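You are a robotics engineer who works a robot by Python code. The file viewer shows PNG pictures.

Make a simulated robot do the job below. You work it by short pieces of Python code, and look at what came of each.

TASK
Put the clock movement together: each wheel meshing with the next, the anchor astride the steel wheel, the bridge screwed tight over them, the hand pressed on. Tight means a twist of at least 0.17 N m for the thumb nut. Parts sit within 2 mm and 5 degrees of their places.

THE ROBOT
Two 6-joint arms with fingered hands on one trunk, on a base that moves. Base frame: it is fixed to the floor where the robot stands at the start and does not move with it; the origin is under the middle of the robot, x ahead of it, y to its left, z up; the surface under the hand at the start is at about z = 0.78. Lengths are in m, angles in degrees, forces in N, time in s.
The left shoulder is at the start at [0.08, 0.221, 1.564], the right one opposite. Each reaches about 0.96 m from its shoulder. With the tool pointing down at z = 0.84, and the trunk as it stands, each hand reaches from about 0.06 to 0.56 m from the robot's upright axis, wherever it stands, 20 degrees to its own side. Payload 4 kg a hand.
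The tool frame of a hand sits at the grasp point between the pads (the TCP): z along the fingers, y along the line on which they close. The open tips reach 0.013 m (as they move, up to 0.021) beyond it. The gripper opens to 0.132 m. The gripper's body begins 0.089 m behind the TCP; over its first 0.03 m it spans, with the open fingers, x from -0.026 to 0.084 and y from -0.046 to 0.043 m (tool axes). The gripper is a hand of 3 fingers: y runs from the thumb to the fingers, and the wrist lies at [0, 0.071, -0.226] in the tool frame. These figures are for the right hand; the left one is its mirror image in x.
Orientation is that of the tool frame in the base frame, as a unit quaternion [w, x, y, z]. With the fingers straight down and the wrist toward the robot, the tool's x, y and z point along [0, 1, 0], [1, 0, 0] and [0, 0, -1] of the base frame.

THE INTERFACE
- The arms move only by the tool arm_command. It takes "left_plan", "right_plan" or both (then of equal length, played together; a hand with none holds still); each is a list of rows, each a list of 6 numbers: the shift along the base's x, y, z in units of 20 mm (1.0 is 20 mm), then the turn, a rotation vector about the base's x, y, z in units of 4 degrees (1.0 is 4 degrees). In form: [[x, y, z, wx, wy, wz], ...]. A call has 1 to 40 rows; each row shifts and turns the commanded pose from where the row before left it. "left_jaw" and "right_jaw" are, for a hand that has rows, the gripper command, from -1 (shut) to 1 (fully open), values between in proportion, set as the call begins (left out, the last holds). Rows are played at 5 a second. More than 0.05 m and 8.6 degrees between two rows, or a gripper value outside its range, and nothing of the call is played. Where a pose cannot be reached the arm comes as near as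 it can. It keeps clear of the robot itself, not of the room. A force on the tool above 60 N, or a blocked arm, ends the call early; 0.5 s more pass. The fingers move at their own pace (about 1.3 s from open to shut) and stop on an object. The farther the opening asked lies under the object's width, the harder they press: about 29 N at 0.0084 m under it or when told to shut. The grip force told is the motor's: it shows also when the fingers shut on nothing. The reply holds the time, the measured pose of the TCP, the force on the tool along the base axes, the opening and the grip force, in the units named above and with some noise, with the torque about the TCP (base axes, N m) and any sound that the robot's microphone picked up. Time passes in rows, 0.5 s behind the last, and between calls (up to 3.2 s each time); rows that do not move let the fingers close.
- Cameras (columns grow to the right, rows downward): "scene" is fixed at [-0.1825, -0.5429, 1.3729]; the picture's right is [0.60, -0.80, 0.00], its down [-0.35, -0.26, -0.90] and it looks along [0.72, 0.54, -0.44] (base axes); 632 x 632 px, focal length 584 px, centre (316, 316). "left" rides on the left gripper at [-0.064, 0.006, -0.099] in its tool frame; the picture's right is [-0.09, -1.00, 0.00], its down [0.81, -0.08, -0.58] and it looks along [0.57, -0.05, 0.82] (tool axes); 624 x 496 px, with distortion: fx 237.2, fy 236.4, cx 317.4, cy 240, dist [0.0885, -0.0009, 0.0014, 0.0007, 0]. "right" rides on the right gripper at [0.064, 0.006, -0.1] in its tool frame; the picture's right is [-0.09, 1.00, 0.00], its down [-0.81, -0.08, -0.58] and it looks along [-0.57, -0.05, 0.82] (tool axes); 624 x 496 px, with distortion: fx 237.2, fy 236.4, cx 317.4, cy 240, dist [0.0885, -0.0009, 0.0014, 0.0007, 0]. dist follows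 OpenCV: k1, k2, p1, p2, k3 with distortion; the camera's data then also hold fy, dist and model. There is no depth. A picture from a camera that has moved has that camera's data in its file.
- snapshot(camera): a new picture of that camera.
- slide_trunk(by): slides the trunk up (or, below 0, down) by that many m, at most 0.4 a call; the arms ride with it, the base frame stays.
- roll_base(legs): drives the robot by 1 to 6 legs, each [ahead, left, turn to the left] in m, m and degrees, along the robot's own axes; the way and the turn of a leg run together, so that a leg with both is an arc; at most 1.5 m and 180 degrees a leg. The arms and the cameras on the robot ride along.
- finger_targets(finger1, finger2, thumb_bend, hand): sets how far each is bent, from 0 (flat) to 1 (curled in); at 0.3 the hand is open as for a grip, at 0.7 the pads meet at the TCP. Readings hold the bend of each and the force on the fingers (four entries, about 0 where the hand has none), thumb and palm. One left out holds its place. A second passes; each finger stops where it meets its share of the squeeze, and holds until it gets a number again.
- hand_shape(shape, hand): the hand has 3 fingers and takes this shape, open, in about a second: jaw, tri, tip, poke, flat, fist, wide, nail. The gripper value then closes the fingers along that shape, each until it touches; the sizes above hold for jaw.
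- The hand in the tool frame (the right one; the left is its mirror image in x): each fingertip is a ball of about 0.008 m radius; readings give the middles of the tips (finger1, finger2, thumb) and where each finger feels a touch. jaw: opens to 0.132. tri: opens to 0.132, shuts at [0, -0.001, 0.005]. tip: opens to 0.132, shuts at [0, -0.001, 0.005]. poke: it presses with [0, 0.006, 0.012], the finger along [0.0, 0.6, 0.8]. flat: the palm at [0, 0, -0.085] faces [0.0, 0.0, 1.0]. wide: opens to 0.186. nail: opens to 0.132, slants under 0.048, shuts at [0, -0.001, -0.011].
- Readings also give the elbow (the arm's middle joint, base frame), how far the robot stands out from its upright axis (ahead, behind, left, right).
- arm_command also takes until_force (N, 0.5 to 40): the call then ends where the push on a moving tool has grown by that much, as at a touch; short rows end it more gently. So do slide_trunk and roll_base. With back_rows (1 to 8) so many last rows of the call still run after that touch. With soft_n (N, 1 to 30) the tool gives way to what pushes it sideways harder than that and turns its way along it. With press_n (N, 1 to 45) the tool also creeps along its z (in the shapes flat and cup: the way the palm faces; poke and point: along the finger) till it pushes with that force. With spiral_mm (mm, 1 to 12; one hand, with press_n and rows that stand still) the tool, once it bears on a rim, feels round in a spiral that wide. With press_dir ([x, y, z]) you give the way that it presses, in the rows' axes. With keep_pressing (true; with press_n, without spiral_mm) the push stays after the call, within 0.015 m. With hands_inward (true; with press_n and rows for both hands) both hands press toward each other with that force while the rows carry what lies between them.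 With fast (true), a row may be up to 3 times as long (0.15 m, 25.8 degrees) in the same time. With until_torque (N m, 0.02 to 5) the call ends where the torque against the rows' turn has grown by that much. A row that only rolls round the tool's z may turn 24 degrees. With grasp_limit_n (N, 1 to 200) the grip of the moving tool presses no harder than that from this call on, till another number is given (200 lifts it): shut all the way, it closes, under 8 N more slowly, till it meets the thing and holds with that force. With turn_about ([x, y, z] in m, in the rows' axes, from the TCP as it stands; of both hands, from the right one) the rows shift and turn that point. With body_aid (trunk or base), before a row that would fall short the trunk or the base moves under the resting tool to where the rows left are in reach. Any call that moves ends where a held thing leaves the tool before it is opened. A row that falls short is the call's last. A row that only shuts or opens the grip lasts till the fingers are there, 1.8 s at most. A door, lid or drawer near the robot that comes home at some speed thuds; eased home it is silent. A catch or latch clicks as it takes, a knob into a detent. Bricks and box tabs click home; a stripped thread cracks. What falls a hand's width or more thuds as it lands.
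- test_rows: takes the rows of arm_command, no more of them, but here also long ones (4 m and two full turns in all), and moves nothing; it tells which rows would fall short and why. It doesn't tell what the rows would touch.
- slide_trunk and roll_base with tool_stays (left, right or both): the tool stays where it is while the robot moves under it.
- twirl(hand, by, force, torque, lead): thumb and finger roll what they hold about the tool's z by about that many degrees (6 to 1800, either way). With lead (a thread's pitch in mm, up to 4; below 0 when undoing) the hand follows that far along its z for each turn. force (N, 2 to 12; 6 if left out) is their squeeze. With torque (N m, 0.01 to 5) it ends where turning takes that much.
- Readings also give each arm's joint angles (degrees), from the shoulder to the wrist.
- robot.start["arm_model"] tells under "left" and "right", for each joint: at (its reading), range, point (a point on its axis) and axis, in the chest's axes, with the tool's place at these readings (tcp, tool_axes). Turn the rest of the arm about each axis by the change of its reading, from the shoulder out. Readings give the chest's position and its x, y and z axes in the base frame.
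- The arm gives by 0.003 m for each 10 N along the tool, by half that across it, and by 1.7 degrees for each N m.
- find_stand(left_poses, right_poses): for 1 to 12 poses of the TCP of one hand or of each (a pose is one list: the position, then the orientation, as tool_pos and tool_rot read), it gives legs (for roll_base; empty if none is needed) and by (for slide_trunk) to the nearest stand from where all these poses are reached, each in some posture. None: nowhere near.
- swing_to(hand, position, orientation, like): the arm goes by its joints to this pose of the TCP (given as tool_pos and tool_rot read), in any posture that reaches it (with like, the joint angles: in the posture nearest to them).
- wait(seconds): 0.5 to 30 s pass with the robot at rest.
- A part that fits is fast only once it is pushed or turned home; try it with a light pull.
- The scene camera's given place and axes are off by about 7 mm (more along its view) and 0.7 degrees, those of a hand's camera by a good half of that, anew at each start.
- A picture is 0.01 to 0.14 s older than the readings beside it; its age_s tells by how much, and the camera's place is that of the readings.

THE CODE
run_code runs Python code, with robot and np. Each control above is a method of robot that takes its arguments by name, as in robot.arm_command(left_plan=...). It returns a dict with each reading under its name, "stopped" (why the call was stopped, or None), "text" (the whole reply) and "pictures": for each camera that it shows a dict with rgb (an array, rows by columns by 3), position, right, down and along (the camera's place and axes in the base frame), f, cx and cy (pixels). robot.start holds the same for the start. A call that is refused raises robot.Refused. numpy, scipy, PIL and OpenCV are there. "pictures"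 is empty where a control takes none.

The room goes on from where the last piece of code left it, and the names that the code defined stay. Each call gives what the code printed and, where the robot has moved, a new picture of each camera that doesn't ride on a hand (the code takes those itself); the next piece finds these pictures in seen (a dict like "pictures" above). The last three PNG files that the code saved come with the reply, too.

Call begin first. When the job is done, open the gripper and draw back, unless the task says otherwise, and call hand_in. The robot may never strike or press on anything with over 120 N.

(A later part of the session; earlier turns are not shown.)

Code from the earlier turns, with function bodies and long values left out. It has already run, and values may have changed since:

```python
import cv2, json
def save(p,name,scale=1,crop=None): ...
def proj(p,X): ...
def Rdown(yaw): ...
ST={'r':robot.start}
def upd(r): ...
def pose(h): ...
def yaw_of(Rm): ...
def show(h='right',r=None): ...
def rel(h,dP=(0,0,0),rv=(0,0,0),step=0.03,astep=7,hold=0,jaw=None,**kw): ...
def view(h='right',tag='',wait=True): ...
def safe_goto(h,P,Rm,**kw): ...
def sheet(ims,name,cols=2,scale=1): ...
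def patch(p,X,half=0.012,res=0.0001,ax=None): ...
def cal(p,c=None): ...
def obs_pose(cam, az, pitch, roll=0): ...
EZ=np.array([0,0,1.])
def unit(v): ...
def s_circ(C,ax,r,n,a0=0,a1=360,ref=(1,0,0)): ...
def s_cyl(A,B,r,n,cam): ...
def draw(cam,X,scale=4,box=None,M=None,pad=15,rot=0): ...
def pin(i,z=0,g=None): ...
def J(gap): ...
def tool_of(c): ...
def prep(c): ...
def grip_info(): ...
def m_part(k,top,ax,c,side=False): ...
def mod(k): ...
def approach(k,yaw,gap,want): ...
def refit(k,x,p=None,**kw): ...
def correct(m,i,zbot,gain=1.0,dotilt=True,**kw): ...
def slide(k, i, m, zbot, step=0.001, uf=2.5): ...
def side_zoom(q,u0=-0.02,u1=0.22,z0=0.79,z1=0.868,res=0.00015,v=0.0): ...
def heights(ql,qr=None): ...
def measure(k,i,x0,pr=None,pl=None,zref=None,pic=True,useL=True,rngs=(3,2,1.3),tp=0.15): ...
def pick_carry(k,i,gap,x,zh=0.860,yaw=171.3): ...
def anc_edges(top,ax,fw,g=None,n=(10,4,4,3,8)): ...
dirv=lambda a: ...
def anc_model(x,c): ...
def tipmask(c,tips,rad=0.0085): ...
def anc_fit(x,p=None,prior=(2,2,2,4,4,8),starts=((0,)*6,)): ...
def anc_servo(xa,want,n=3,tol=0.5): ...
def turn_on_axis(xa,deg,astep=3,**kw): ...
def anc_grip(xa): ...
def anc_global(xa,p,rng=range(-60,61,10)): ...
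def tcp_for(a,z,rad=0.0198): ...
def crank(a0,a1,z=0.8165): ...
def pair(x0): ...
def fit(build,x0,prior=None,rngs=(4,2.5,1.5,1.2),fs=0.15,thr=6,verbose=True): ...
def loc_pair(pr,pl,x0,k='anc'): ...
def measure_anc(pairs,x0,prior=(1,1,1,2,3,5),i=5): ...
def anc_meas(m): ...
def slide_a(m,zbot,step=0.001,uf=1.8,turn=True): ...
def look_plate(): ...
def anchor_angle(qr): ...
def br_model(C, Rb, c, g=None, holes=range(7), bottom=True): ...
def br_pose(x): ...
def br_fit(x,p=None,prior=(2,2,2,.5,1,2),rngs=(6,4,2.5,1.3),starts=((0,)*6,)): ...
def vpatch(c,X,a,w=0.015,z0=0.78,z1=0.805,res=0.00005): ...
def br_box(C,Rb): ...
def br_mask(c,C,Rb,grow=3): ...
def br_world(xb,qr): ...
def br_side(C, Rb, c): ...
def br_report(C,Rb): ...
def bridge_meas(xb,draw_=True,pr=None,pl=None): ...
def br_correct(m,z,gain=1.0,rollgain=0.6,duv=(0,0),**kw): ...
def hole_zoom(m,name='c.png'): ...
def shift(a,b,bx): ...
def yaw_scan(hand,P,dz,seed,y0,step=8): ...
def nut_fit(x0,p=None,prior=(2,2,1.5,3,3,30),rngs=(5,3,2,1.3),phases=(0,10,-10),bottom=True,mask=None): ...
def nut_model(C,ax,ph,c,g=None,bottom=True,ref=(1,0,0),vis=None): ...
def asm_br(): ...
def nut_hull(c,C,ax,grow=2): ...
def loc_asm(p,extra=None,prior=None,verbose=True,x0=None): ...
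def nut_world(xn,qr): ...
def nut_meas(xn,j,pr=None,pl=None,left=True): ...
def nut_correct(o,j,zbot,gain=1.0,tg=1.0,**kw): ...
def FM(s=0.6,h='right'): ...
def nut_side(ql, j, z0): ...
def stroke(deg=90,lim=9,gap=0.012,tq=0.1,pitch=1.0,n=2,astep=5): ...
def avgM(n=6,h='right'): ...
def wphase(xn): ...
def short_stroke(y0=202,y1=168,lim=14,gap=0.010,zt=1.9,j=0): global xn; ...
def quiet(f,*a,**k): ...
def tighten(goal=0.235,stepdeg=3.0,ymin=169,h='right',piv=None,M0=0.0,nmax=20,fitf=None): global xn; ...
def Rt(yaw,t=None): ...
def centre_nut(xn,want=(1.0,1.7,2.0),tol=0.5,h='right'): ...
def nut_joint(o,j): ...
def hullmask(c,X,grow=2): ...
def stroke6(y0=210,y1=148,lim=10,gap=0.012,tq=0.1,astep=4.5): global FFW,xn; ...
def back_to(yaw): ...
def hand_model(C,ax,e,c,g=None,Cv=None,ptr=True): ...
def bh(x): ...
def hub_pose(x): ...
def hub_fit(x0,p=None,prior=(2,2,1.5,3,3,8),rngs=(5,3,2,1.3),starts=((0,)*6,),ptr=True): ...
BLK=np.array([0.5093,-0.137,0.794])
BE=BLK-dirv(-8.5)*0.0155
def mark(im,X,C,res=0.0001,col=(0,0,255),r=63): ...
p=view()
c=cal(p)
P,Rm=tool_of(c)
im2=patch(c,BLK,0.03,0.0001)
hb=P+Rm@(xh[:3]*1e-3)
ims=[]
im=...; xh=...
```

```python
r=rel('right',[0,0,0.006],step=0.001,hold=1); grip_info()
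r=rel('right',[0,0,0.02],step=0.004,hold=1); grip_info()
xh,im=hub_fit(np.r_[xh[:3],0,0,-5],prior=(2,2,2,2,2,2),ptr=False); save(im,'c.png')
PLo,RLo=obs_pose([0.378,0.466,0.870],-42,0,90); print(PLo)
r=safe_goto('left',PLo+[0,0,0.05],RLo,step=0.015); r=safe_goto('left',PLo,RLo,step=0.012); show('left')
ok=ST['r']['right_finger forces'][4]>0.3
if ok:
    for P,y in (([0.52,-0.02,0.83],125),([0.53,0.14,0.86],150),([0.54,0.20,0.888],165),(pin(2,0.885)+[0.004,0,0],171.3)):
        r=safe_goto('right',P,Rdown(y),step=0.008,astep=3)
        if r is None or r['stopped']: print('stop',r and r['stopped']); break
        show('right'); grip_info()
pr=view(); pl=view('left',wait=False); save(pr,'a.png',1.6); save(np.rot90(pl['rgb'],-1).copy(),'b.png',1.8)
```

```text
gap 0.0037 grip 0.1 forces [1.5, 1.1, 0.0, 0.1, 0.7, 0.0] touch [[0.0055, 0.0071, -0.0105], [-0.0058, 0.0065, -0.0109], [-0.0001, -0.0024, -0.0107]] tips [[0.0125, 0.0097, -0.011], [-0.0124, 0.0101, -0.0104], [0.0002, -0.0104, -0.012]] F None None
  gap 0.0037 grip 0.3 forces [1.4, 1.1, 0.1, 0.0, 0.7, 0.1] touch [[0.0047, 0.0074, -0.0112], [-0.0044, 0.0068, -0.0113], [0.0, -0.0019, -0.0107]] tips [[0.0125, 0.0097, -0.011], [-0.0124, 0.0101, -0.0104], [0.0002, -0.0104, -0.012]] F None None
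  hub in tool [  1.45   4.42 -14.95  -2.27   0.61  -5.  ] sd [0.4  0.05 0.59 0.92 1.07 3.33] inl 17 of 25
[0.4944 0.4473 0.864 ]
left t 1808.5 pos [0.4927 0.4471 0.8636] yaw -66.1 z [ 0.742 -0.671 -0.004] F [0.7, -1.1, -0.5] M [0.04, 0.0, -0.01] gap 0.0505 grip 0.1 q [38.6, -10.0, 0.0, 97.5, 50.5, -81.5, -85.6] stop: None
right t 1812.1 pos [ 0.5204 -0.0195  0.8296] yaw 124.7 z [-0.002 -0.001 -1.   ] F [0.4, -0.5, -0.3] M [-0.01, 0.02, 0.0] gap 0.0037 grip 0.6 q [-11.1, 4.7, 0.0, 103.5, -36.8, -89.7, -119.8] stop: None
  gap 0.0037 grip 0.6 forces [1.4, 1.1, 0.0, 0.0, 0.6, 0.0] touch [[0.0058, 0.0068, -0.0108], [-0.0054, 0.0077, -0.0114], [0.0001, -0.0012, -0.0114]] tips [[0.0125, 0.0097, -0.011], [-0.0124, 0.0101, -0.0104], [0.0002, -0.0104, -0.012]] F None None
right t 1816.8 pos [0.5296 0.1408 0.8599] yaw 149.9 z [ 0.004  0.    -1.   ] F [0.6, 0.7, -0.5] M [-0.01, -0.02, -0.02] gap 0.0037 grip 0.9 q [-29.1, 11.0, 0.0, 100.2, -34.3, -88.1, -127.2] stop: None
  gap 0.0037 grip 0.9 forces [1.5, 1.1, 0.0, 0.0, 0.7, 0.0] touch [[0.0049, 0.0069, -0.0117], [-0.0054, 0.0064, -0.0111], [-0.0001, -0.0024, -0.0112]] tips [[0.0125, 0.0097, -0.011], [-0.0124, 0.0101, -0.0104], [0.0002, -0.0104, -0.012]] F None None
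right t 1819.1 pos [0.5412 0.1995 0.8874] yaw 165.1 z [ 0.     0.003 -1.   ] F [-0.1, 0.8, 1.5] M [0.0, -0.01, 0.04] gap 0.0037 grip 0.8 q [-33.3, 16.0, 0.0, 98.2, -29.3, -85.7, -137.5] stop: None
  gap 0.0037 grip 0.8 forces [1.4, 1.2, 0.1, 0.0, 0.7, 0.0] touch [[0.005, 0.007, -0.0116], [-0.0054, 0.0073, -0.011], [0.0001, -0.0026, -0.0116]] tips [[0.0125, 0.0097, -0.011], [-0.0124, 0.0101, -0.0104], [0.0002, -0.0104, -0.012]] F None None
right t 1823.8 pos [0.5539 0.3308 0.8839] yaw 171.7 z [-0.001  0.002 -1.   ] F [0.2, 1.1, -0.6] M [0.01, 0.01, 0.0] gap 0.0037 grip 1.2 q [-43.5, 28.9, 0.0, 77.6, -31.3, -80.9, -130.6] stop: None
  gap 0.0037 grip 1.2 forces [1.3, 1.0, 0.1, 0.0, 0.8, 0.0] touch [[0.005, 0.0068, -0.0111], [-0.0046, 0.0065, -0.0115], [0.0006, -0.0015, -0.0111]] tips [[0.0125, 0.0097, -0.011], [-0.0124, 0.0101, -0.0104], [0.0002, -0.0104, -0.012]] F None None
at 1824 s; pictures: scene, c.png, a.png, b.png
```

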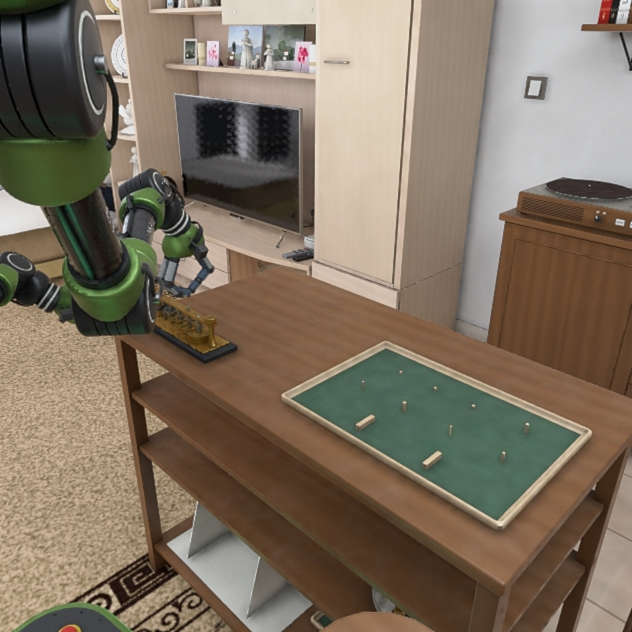

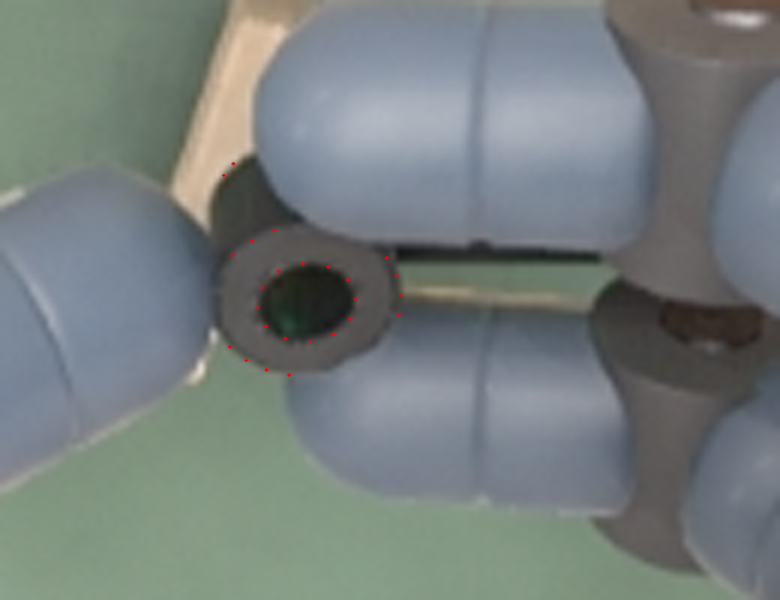

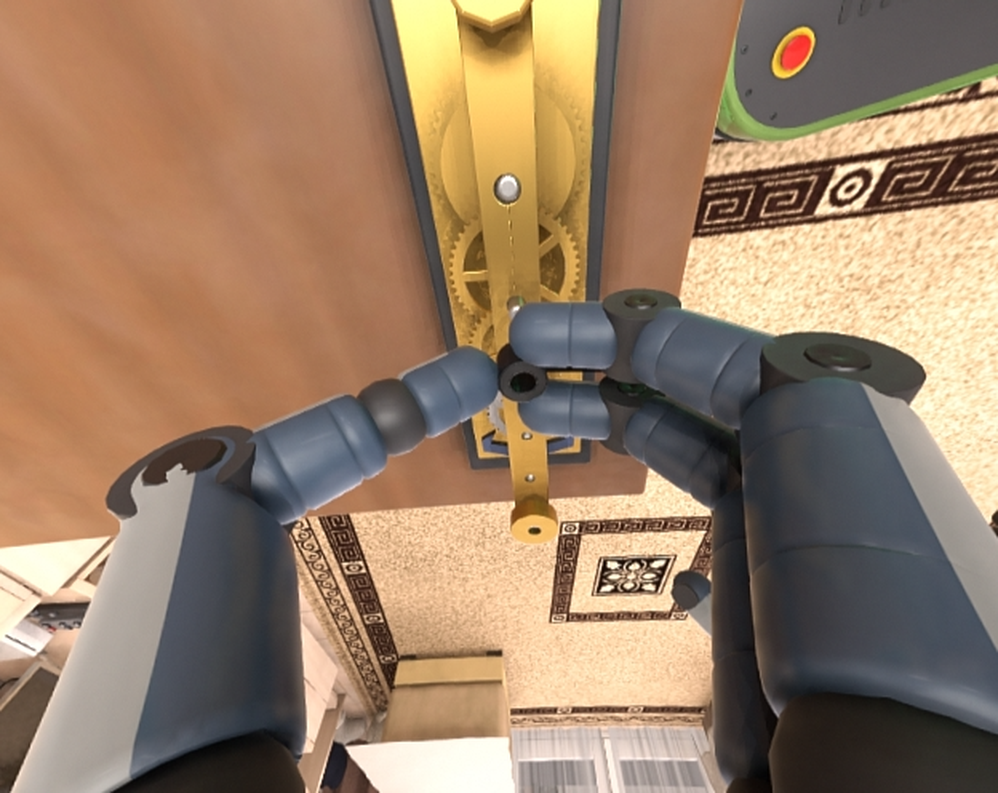

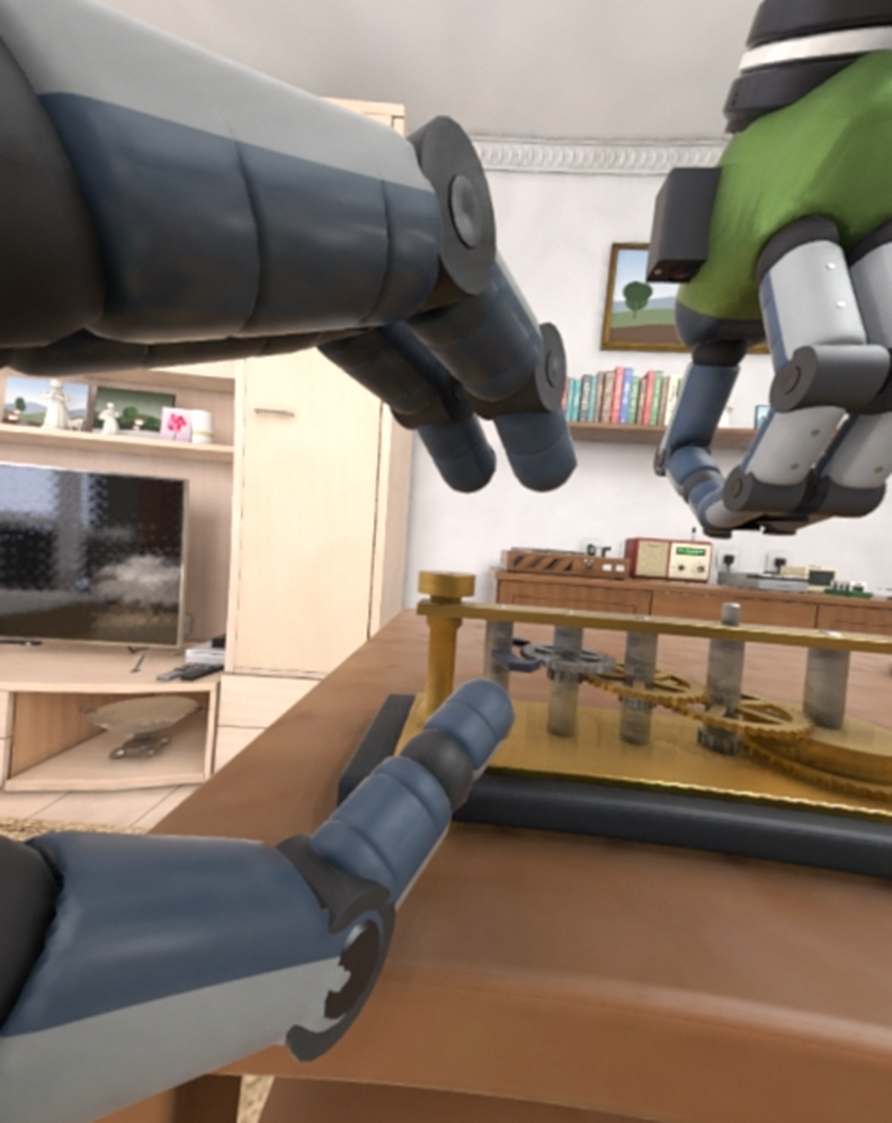

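```python
XH=np.array([0.9,4.3,-14.6,0,0,-5.]); HH=0.0098
def hub_meas(xh):
    pr=view(); pl=view('left',wait=False); xh,im=hub_fit(np.r_[xh[:3],0,0,-5],pr,prior=(1,2,.7,2,2,2),ptr=False)
    c=prep(cal(pr)); P,Rm=tool_of(c); C,ax,e=hub_pose(xh)
    ex=hullmask(c,P+(np.r_[s_circ(C,ax,0.007,16)[0],s_circ(C-ax*HH,ax,0.007,16)[0],[C+[0,0.036,0.005]]])@Rm.T)
    qr=loc_asm(pr,ex,verbose=False); ql=loc_asm(pl,verbose=False); P,Rm=tool_of(qr); C=P+Rm@C; ax=Rm@ax; B=C-ax*HH; d=Rm.T@(B-pin(2,0))
    print('  right d',qr['d'].round(2),'left d',ql['d'].round(2)); print('  bottom z %.2f'%(B[2]*1e3),'bottom-pin xy',((B-pin(2,0))[:2]*1e3).round(2),'tilt',np.degrees(ax[:2]).round(1))
    tips=[P+Rm@np.array(t) for t in pr['r']['right_fingertips']]
    X=np.r_[s_circ(C,ax,0.0062,16)[0],s_circ(B,ax,0.0062,16)[0],s_cyl(pin(2,0.85),pin(2,0.857),0.0029,4,ql)[0],tips]
    uv=proj(ql,(pin(2,0.849)+C)/2); q=dict(ql,rgb=(255*(ql['rgb']/255.)**0.7).astype(np.uint8))
    iml=draw(q,X,10,tuple((uv[[0,1,0,1]]+[-30,-40,30,40]).astype(int)),rot=-1); sheet([im,iml],'a.png')
    return dict(xn=xh,qr=qr,ql=ql,C=C,ax=ax,B=B)
P,Rm=pose('right'); r=rel('right',[0,0,-0.012],[0,0,142-yaw_of(Rm)],step=0.002,astep=2.5,turn_about=(Rm@XH[:3]*1e-3*[1,1,0]).tolist(),hold=1); show('right')
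mh=hub_meas(XH)
r=nut_correct(mh,2,0.8635,tg=0,hold=1,step=0.003); show('right'); grip_info()
mh=hub_meas(XH)
```

```text
right t 1827.3 pos [0.552  0.3297 0.8738] yaw 142.0 z [ 0.001 -0.002 -1.   ] F [0.2, 0.5, -0.5] M [-0.02, -0.01, -0.02] gap 0.0037 grip 0.8 q [-44.9, 34.2, 0.0, 66.8, -40.5, -94.3, -102.9] stop: None
  hub in tool [  0.94   4.4  -14.09  -0.6    1.68  -5.  ] sd [0.32 0.05 0.48 0.78 1.16 3.33] inl 18 of 27
  right d [ 0.23 -0.77  0.29 -0.01 -0.27  0.23] left d [ 1.75 -2.22  1.06  0.28  0.76  0.38]
  bottom z 877.81 bottom-pin xy [-0.66 -0.38] tilt [-1.3  1.9]
right t 1829.3 pos [0.5534 0.3293 0.8591] yaw 142.0 z [-0.    -0.004 -1.   ] F [-0.5, 0.2, -0.2] M [0.0, 0.02, -0.01] gap 0.0037 grip 0.8 q [-44.8, 34.2, 0.0, 64.5, -40.6, -92.5, -101.4] stop: None
  gap 0.0037 grip 0.8 forces [1.4, 1.0, 0.1, 0.0, 0.7, 0.1] touch [[0.0049, 0.0073, -0.0114], [-0.0047, 0.0072, -0.011], [0.0003, -0.0024, -0.0108]] tips [[0.0125, 0.0097, -0.011], [-0.0124, 0.0101, -0.0104], [0.0002, -0.0104, -0.012]] F None None
  hub in tool [  1.06   4.44 -14.33  -0.6    0.71  -5.  ] sd [0.35 0.06 0.53 0.83 1.13 3.33] inl 17 of 27
  right d [ 1.24 -0.49  0.51 -0.   -0.25  0.13] left d [ 1.65 -2.2   0.99  0.26  0.71  0.4 ]
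  bottom z 862.99 bottom-pin xy [ 0.01 -0.6 ] tilt [-0.5  1.2]
at 1830 s; pictures: scene, a.png
```

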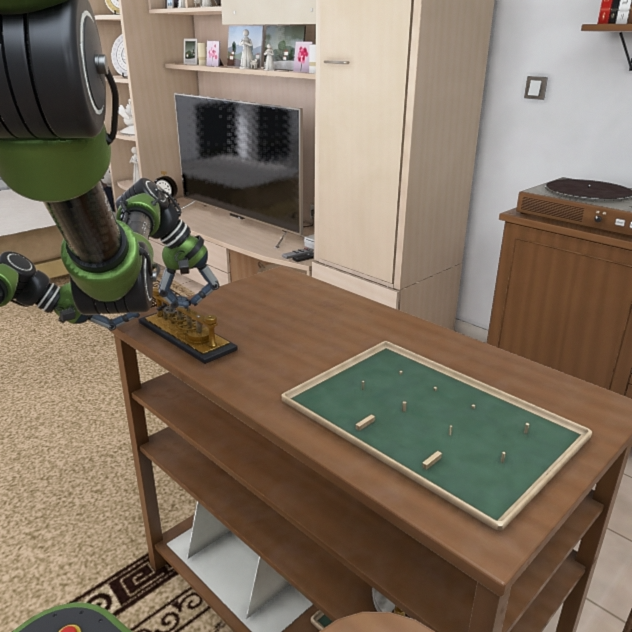

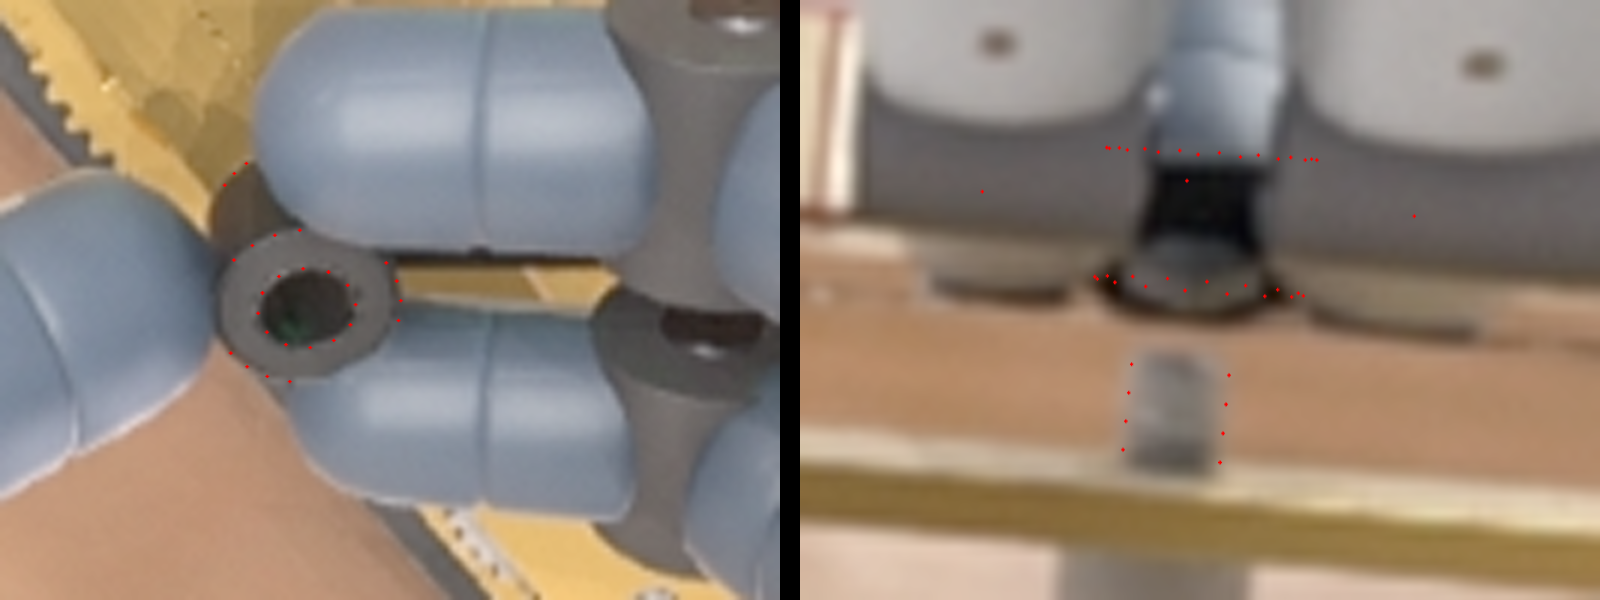

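```python
P,Rm=pose('right'); r=rel('right',[0.0001,0.0004,0.0005],-Rm[:,0]*5.0,astep=1,turn_about=(Rm@XH[:3]*1e-3).tolist(),hold=1); show('right'); grip_info()
def hub_meas(xh,ty=5.0):
    pr=view(); pl=view('left',wait=False); xh,im=hub_fit(np.r_[xh[:3],0,ty,-5],pr,prior=(.6,2,.4,1,1,2),ptr=False)
    c=prep(cal(pr)); P,Rm=tool_of(c); C,ax,e=hub_pose(xh)
    ex=hullmask(c,P+(np.r_[s_circ(C,ax,0.007,16)[0],s_circ(C-ax*HH,ax,0.007,16)[0],[C+[0,0.036,0.005]]])@Rm.T)
    qr=loc_asm(pr,ex,verbose=False); ql=loc_asm(pl,verbose=False); P,Rm=tool_of(qr); C=P+Rm@C; ax=Rm@ax; B=C-ax*HH; e=unit(Rm[:,1]-ax*(ax@Rm[:,1]))
    print('  right d',qr['d'].round(2),'left d',ql['d'].round(2)); print('  bottom z %.2f'%(B[2]*1e3),'bottom-pin xy',((B-pin(2,0))[:2]*1e3).round(2),'tilt',np.degrees(ax[:2]).round(1))
    X=np.r_[s_circ(C,ax,0.0062,16)[0],s_circ(B,ax,0.0062,16)[0],s_cyl(pin(2,0.85),pin(2,0.857),0.0029,4,ql)[0],[C-ax*0.005+e*0.035]]
    uv=proj(ql,(pin(2,0.849)+C)/2); q=dict(ql,rgb=(255*(ql['rgb']/255.)**0.7).astype(np.uint8))
    iml=draw(q,X,10,tuple((uv[[0,1,0,1]]+[-30,-40,30,40]).astype(int)),rot=-1); sheet([im,iml],'a.png')
    return dict(xn=xh,qr=qr,ql=ql,C=C,ax=ax,B=B)
XH=np.array([0.7,4.4,-13.8,0,5,-5.]); mh=hub_meas(XH)
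```

```text
right t 1831.5 pos [0.5526 0.3308 0.8585] yaw 141.9 z [-0.067  0.05  -0.997] F [0.5, -0.5, 0.5] M [0.0, 0.02, -0.02] gap 0.0037 grip 0.8 q [-43.1, 34.7, 0.0, 64.5, -35.4, -92.8, -102.9] stop: None
  gap 0.0037 grip 0.8 forces [1.3, 0.9, 0.0, 0.0, 0.8, 0.1] touch [[0.0042, 0.0067, -0.0108], [-0.0057, 0.0073, -0.0111], [0.0003, -0.0029, -0.0115]] tips [[0.0125, 0.0097, -0.011], [-0.0124, 0.0101, -0.0104], [0.0002, -0.0104, -0.012]] F None None
  hub in tool [  0.48   4.47 -13.39   0.43   2.96  -5.  ] sd [0.25 0.05 0.37 0.8  0.9  3.33] inl 19 of 26
  right d [ 0.72 -0.67  0.71 -0.02 -0.25  0.15] left d [ 1.79 -2.18  1.    0.24  0.75  0.36]
  bottom z 862.77 bottom-pin xy [-0.28  0.72] tilt [ 1.  -1.3]
at 1832 s; pictures: scene, a.png
```

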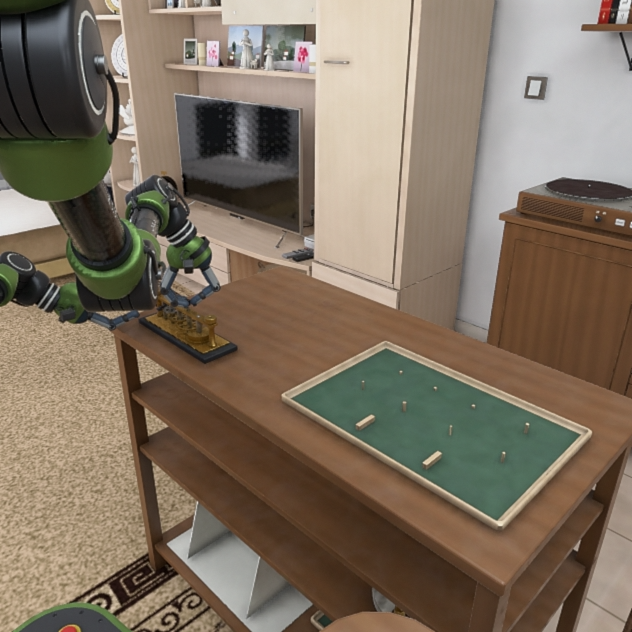

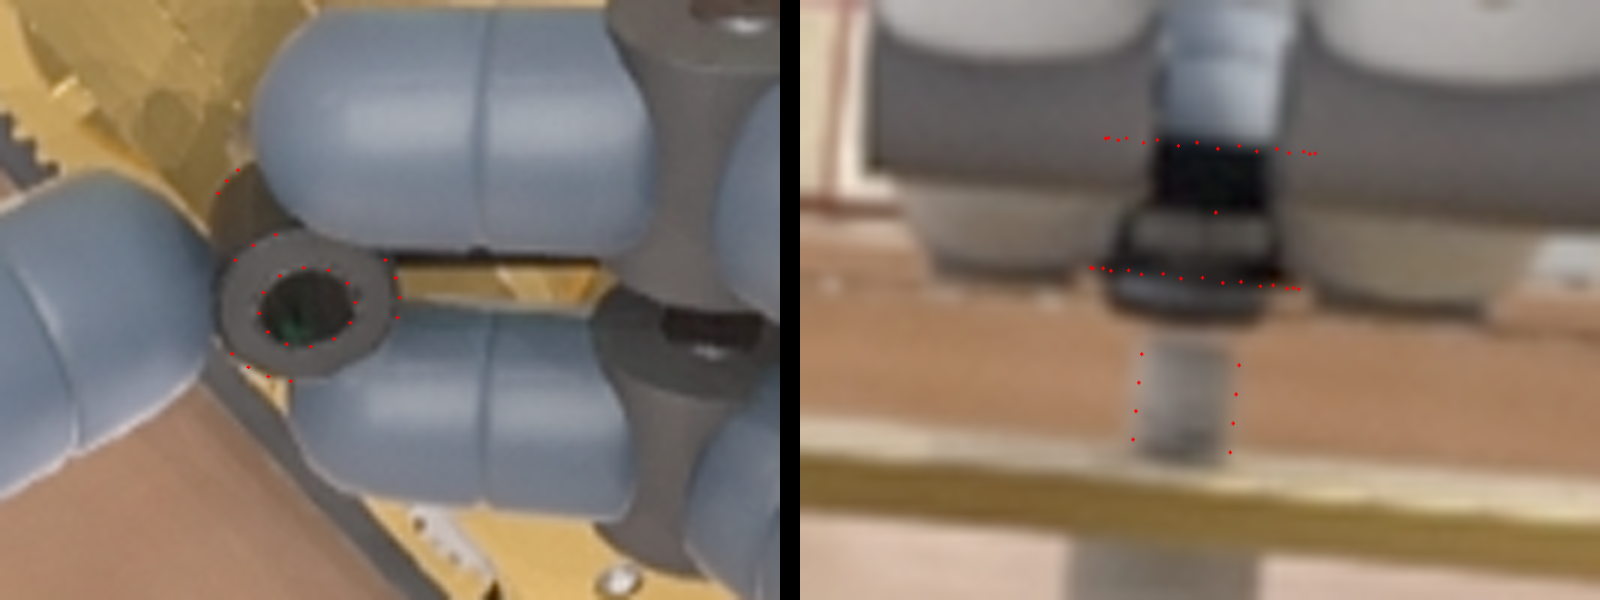

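```python
r=rel('right',[0.0003,-0.00025,-0.0035],step=0.001,hold=1); mh=hub_meas(XH)
d=(pin(2,0)-mh['C'])[:2]; print(d*1e3)
r=rel('right',[*np.clip(d*0.5,-0.0004,0.0004),-0.005],step=0.0005,hold=2,until_force=1.5); show('right'); grip_info()
mh=hub_meas(XH); print(FM())
```

```text
hub in tool [  0.67   4.52 -13.65   0.49   2.9   -5.  ] sd [0.25 0.05 0.36 0.84 0.92 3.33] inl 18 of 26
  right d [ 1.45 -0.79  0.06 -0.   -0.32  0.24] left d [ 1.7  -2.19  1.01  0.25  0.73  0.39]
  bottom z 859.95 bottom-pin xy [0.35 0.24] tilt [ 1.  -1.4]
[-0.5218  0.0073]
right t 1836.3 pos [0.5517 0.3318 0.8488] yaw 142.0 z [-0.067  0.05  -0.997] F [0.5, -0.5, 0.5] M [0.01, 0.01, 0.02] gap 0.0032 grip 0.7 q [-43.1, 34.7, 0.0, 63.0, -35.4, -91.6, -102.1] stop: None
  gap 0.0032 grip 0.7 forces [1.5, 1.0, 0.0, 0.1, 0.7, 0.1] touch [[0.0055, 0.0068, -0.0106], [-0.0055, 0.0072, -0.0106], [-0.0003, -0.0019, -0.0112]] tips [[0.0125, 0.0097, -0.011], [-0.0124, 0.0101, -0.0104], [0.0002, -0.0104, -0.012]] F [0.24, -0.6, -0.39] None
  hub in tool [  0.7    4.56 -13.74  -0.16   3.55  -5.  ] sd [0.27 0.05 0.4  0.81 0.99 3.33] inl 16 of 26
  right d [ 0.66 -0.57  0.23  0.05 -0.04  0.34] left d [ 1.88 -2.1   1.01  0.24  0.76  0.33]
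  bottom z 854.12 bottom-pin xy [0.31 0.46] tilt [ 1.1 -0.5]
(array([-0.06, -0.18, -0.11]), array([-0.03,  0.  ,  0.  ]))
at 1837 s; pictures: scene, a.png
```

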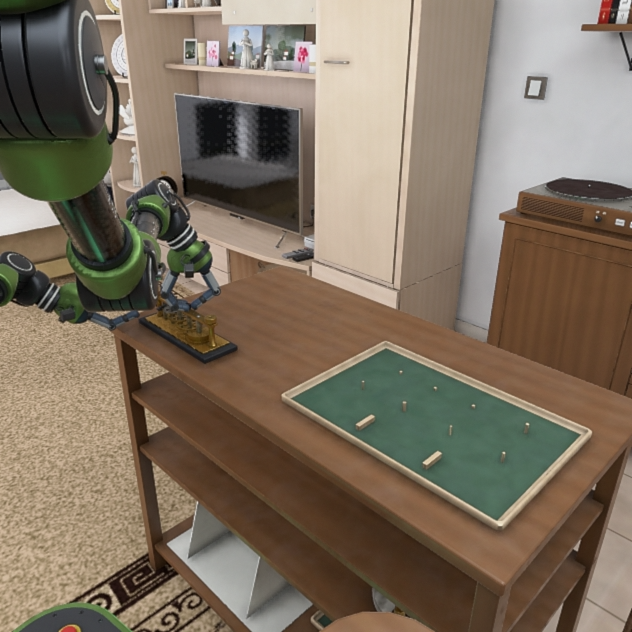

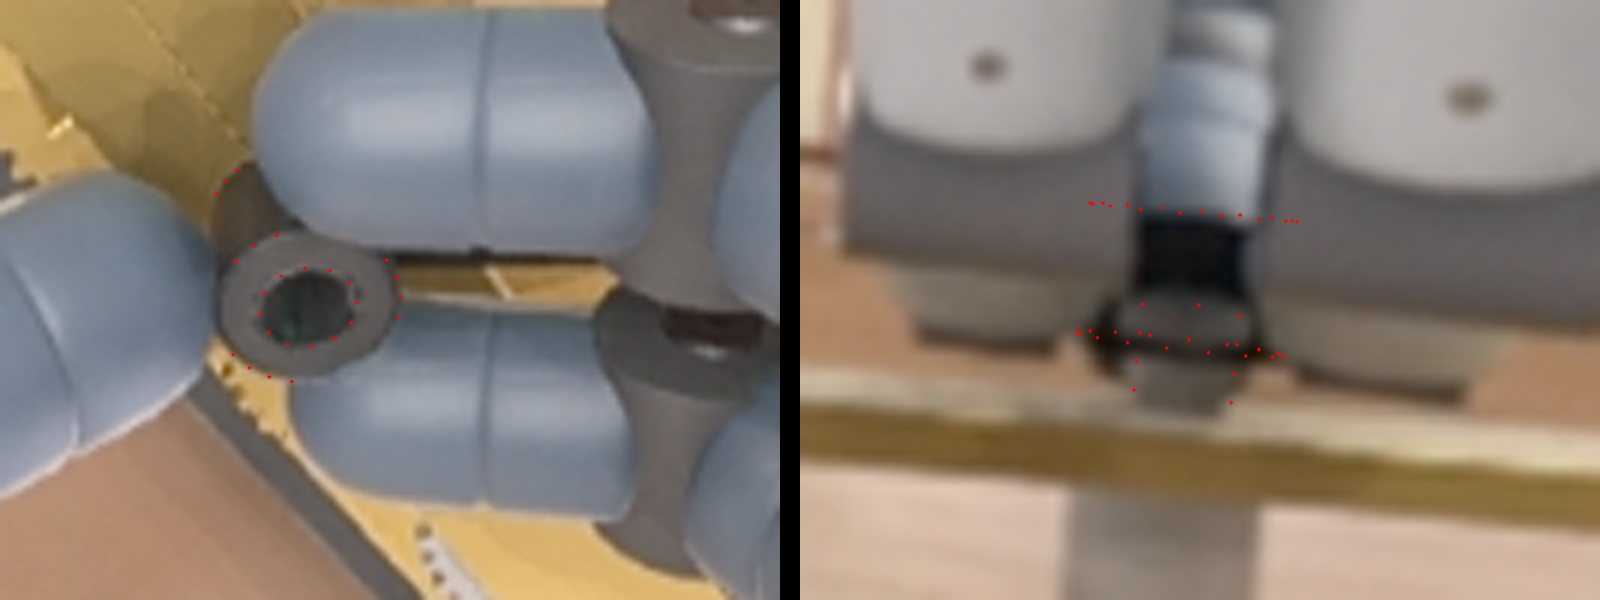

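```python
r=rel('right',[0,0,-0.003],step=0.0005,hold=2,until_force=1.5); show('right'); grip_info()
mh=hub_meas(XH); print(FM()); print([l for l in r['text'].split('\n') if not l.startswith(('left','right_tool','right_joint','chest'))])
```

```text
right t 1839.3 pos [0.5534 0.3311 0.8483] yaw 142.0 z [-0.067  0.05  -0.997] F [-0.1, -0.4, -0.2] M [0.01, -0.02, -0.04] gap 0.0038 grip 1.2 q [-43.0, 34.7, 0.0, 62.8, -35.4, -91.4, -102.0] stop: stopped in row 7 (right hand): the force on the tool changed by as much as was asked; the commanded pose now lies on the row's line, as far along as the tool got
  gap 0.0038 grip 1.2 forces [1.8, 1.0, 0.1, 0.0, 1.0, 0.0] touch [[0.0066, 0.0073, -0.0107], [-0.0045, 0.0077, -0.0107], [0.001, -0.0032, -0.0075]] tips [[0.0125, 0.0097, -0.011], [-0.0124, 0.0101, -0.0104], [0.0, -0.0103, -0.0112]] F None stopped in row 7 (right hand): the force on the tool changed by as much as was asked; the commanded pose now lies on the row's line, as far along as the tool got
  hub in tool [  0.68   4.93 -13.71  -0.13   3.46  -5.  ] sd [0.25 0.05 0.38 0.8  0.97 3.33] inl 15 of 26
  right d [ 0.9  -0.64  0.61  0.   -0.25  0.13] left d [0.98 0.03 0.96 0.27 0.72 0.35]
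  bottom z 852.99 bottom-pin xy [0.3  0.38] tilt [ 1.  -0.5]
(array([-1.2 , -0.26,  0.23]), array([ 0.01, -0.02, -0.03]))
['time: 1839.3', 'right_wrist_force: [-0.1, -0.4, -0.2]', 'right_moment: [0.01, -0.02, -0.04]', 'right_finger_gap: 0.0038', 'right_grasp_force: 1.2', 'right_shape: nail', 'right_bend: [0.74, 0.73, 0.57]', 'right_finger forces: [1.8, 1.0, 0.1, 0.0, 1.0, 0.0]', 'right_fingertips: [[0.0125, 0.0097, -0.011], [-0.0124, 0.0101, -0.0104], [0.0, -0.0103, -0.0112]]', 'right_touch: [[0.0066, 0.0073, -0.0107], [-0.0045, 0.0077, -0.0107], [0.001, -0.0032, -0.0075]]', 'right_elbow: [0.2591, 0.1437, 1.0686]', "right joints allow a turn about the tool's z of: [60.0, -60.0]", 'trunk travel left (down, up): [-0.608, 0.232]', 'robot x, y, heading: [0.0047, 0.1965, -0.1]', 'stands out: [0.617, 0.29, 0.468, 0.343]', "stopped in row 7 (right hand): the force on the tool changed by as much as was asked; the commanded pose now lies on the row's line, as far along as the tool got"]
at 1840 s; pictures: scene, a.png
```

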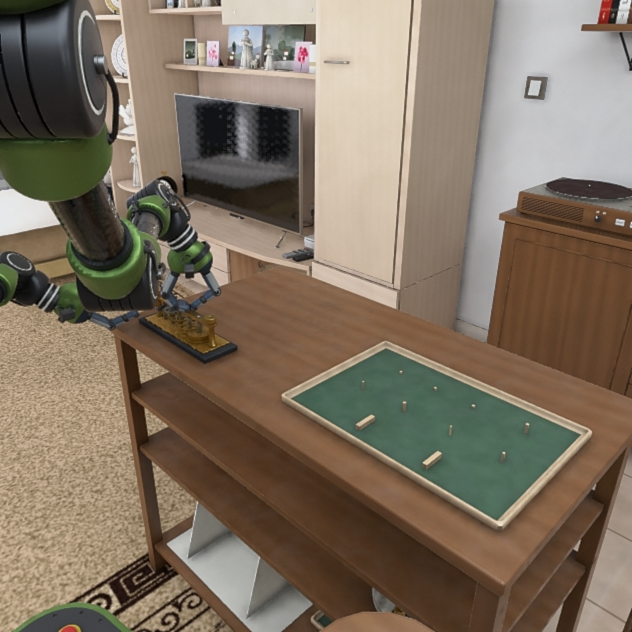

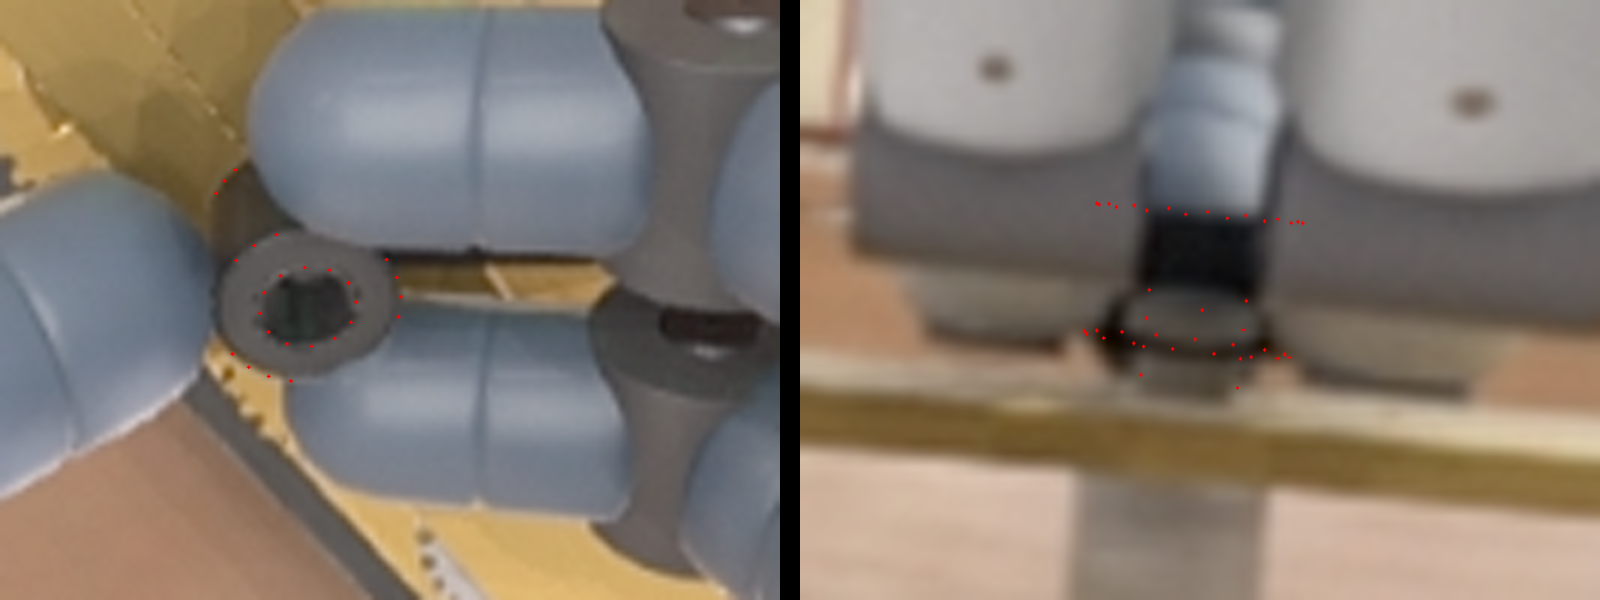

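```python
r=rel('right',hold=5,jaw=J(0.012)); grip_info()
r=rel('right',hold=4,jaw=J(0.026)); grip_info()
xh,im=hub_fit(XH,prior=(2,2,3,3,3,3),ptr=False,starts=((0,)*6,(0,0,2,0,0,0),(0,0,4,0,0,0)))
r=rel('right',[0,0,0.03],step=0.004,until_force=2.5); show('right')
def hand_side(name='b.png',z=None):
    pl=view('left'); ql=loc_asm(pl,verbose=False); q=dict(ql,rgb=(255*(ql['rgb']/255.)**0.7).astype(np.uint8))
    w=unit((ql['position']-pin(2,0.853))*[1,1,0]); s=np.cross(EZ,w)
    im=patch(q,pin(2,0.854),0.018,0.00005,ax=(s,-EZ))
    for zz in np.arange(0.849,0.8671,0.002):
        y=int(round((0.872-zz)/0.00005)); im[y,100:620:8]=(255,0,0); cv2.putText(im,'%d'%round(zz*1e3),(40,y+5),0,0.6,(255,255,0),1)
    return im,ql
ims,ql=hand_side(); sheet([im,ims],'a.png'); pr=view(wait=False); save(pr,'b.png',1.6)
```

```text
gap 0.0127 grip 0.0 forces [0.0, 0.0, 0.1, 0.0, 0.1, 0.0] touch None tips [[0.0118, 0.0143, -0.011], [-0.0114, 0.0138, -0.0115], [0.0003, -0.0148, -0.0116]] F [-0.23, 0.03, -0.18] None
  gap 0.0258 grip 0.1 forces [0.1, 0.0, 0.0, 0.1, 0.1, 0.1] touch None tips [[0.0116, 0.0212, -0.0111], [-0.0119, 0.0213, -0.0102], [0.0002, -0.0217, -0.0133]] F [-0.15, 0.03, 0.13] None
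  hub in tool [ 0.01  4.17 -9.74  1.38  5.08 -5.  ] sd [0.2  0.05 0.31 0.37 0.51 5.  ] inl 35 of 48
right t 1846.5 pos [0.553  0.3304 0.878 ] yaw 142.0 z [-0.067  0.05  -0.997] F [0.3, -0.8, 0.1] M [-0.03, -0.04, 0.0] gap 0.0258 grip 0.1 q [-43.1, 35.0, 0.0, 67.4, -35.6, -95.4, -104.8] stop: None
at 1847 s; pictures: scene, a.png, b.png
```

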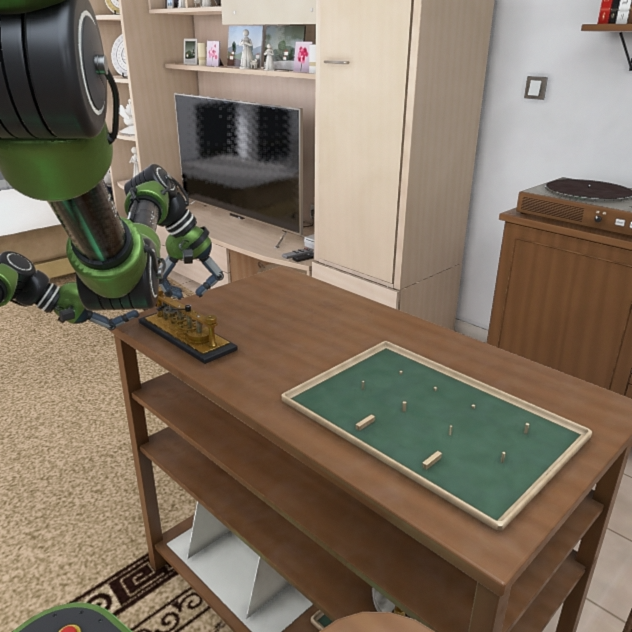

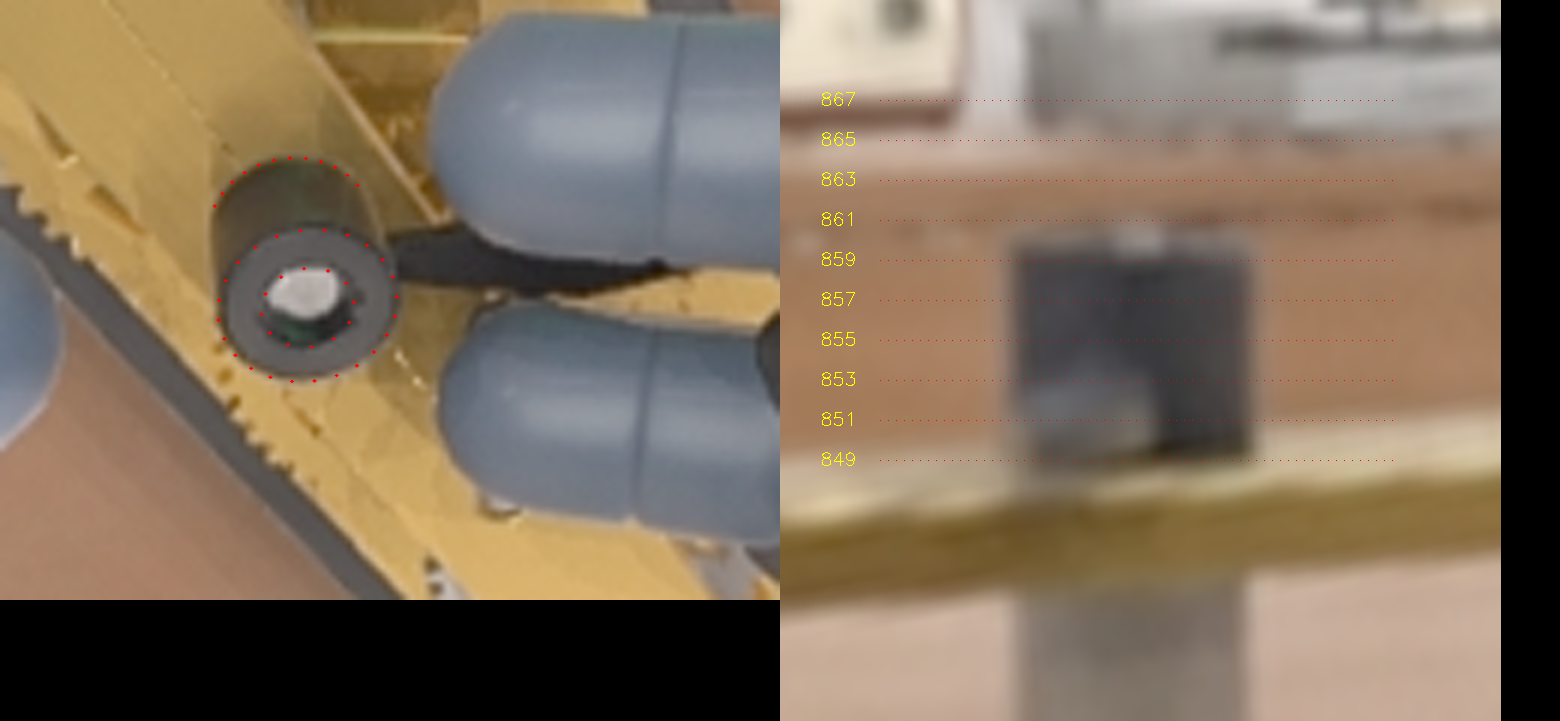

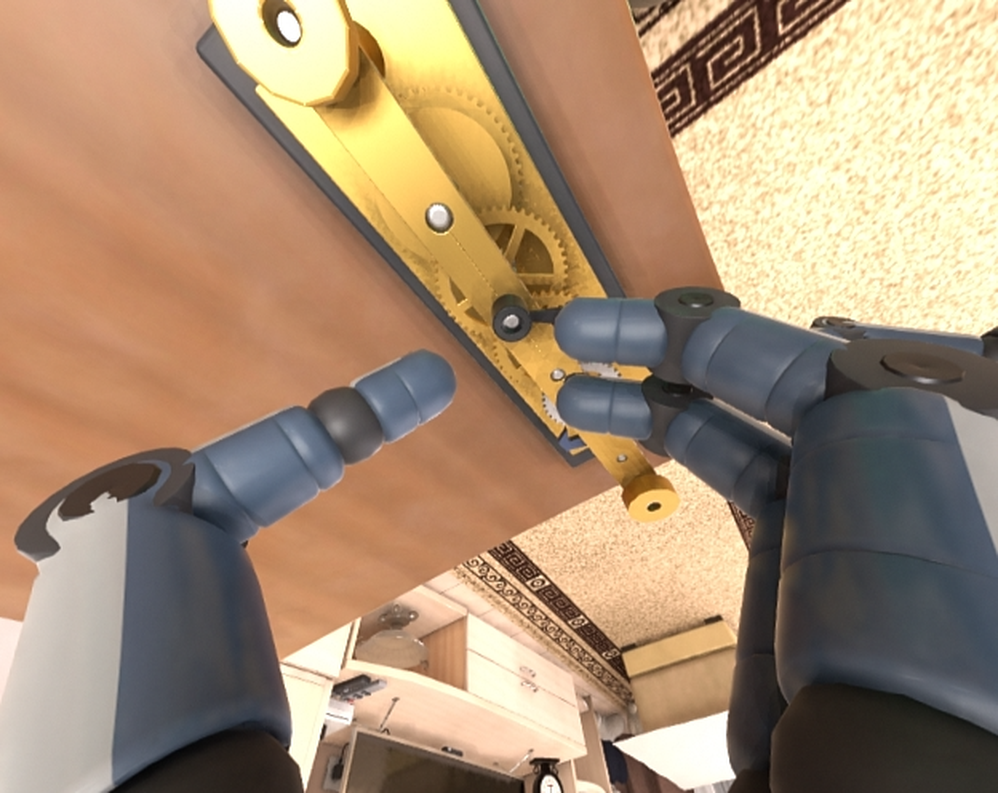

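```python
r=safe_goto('right',pin(2,0.905),Rdown(190),step=0.008,astep=4); show('right')
r=upd(robot.hand_shape(shape='poke',hand='right')); print(r['right_shape'],r['right_finger_gap'],r['right_fingertips'],r['right_bend'])
pr=view(); pl=view('left',wait=False); save(pr,'a.png',1.4); save(np.rot90(pl['rgb'],-1).copy(),'b.png',4,crop=(290,130,496,400))
```

```text
right t 1850.0 pos [0.549  0.3327 0.9051] yaw -169.9 z [ 0.002  0.006 -1.   ] F [0.0, 0.0, -0.5] M [-0.01, 0.0, -0.04] gap 0.0258 grip 0.0 q [-42.1, 26.7, 0.0, 85.0, -20.9, -77.1, -150.0] stop: None
poke 0.0 [[0.0116, 0.0135, -0.0215], [-0.0118, 0.0131, -0.0203], [-0.0005, 0.0272, -0.0126]] [0.75, 0.75, 0.7]
at 1852 s; pictures: scene, a.png, b.png
```

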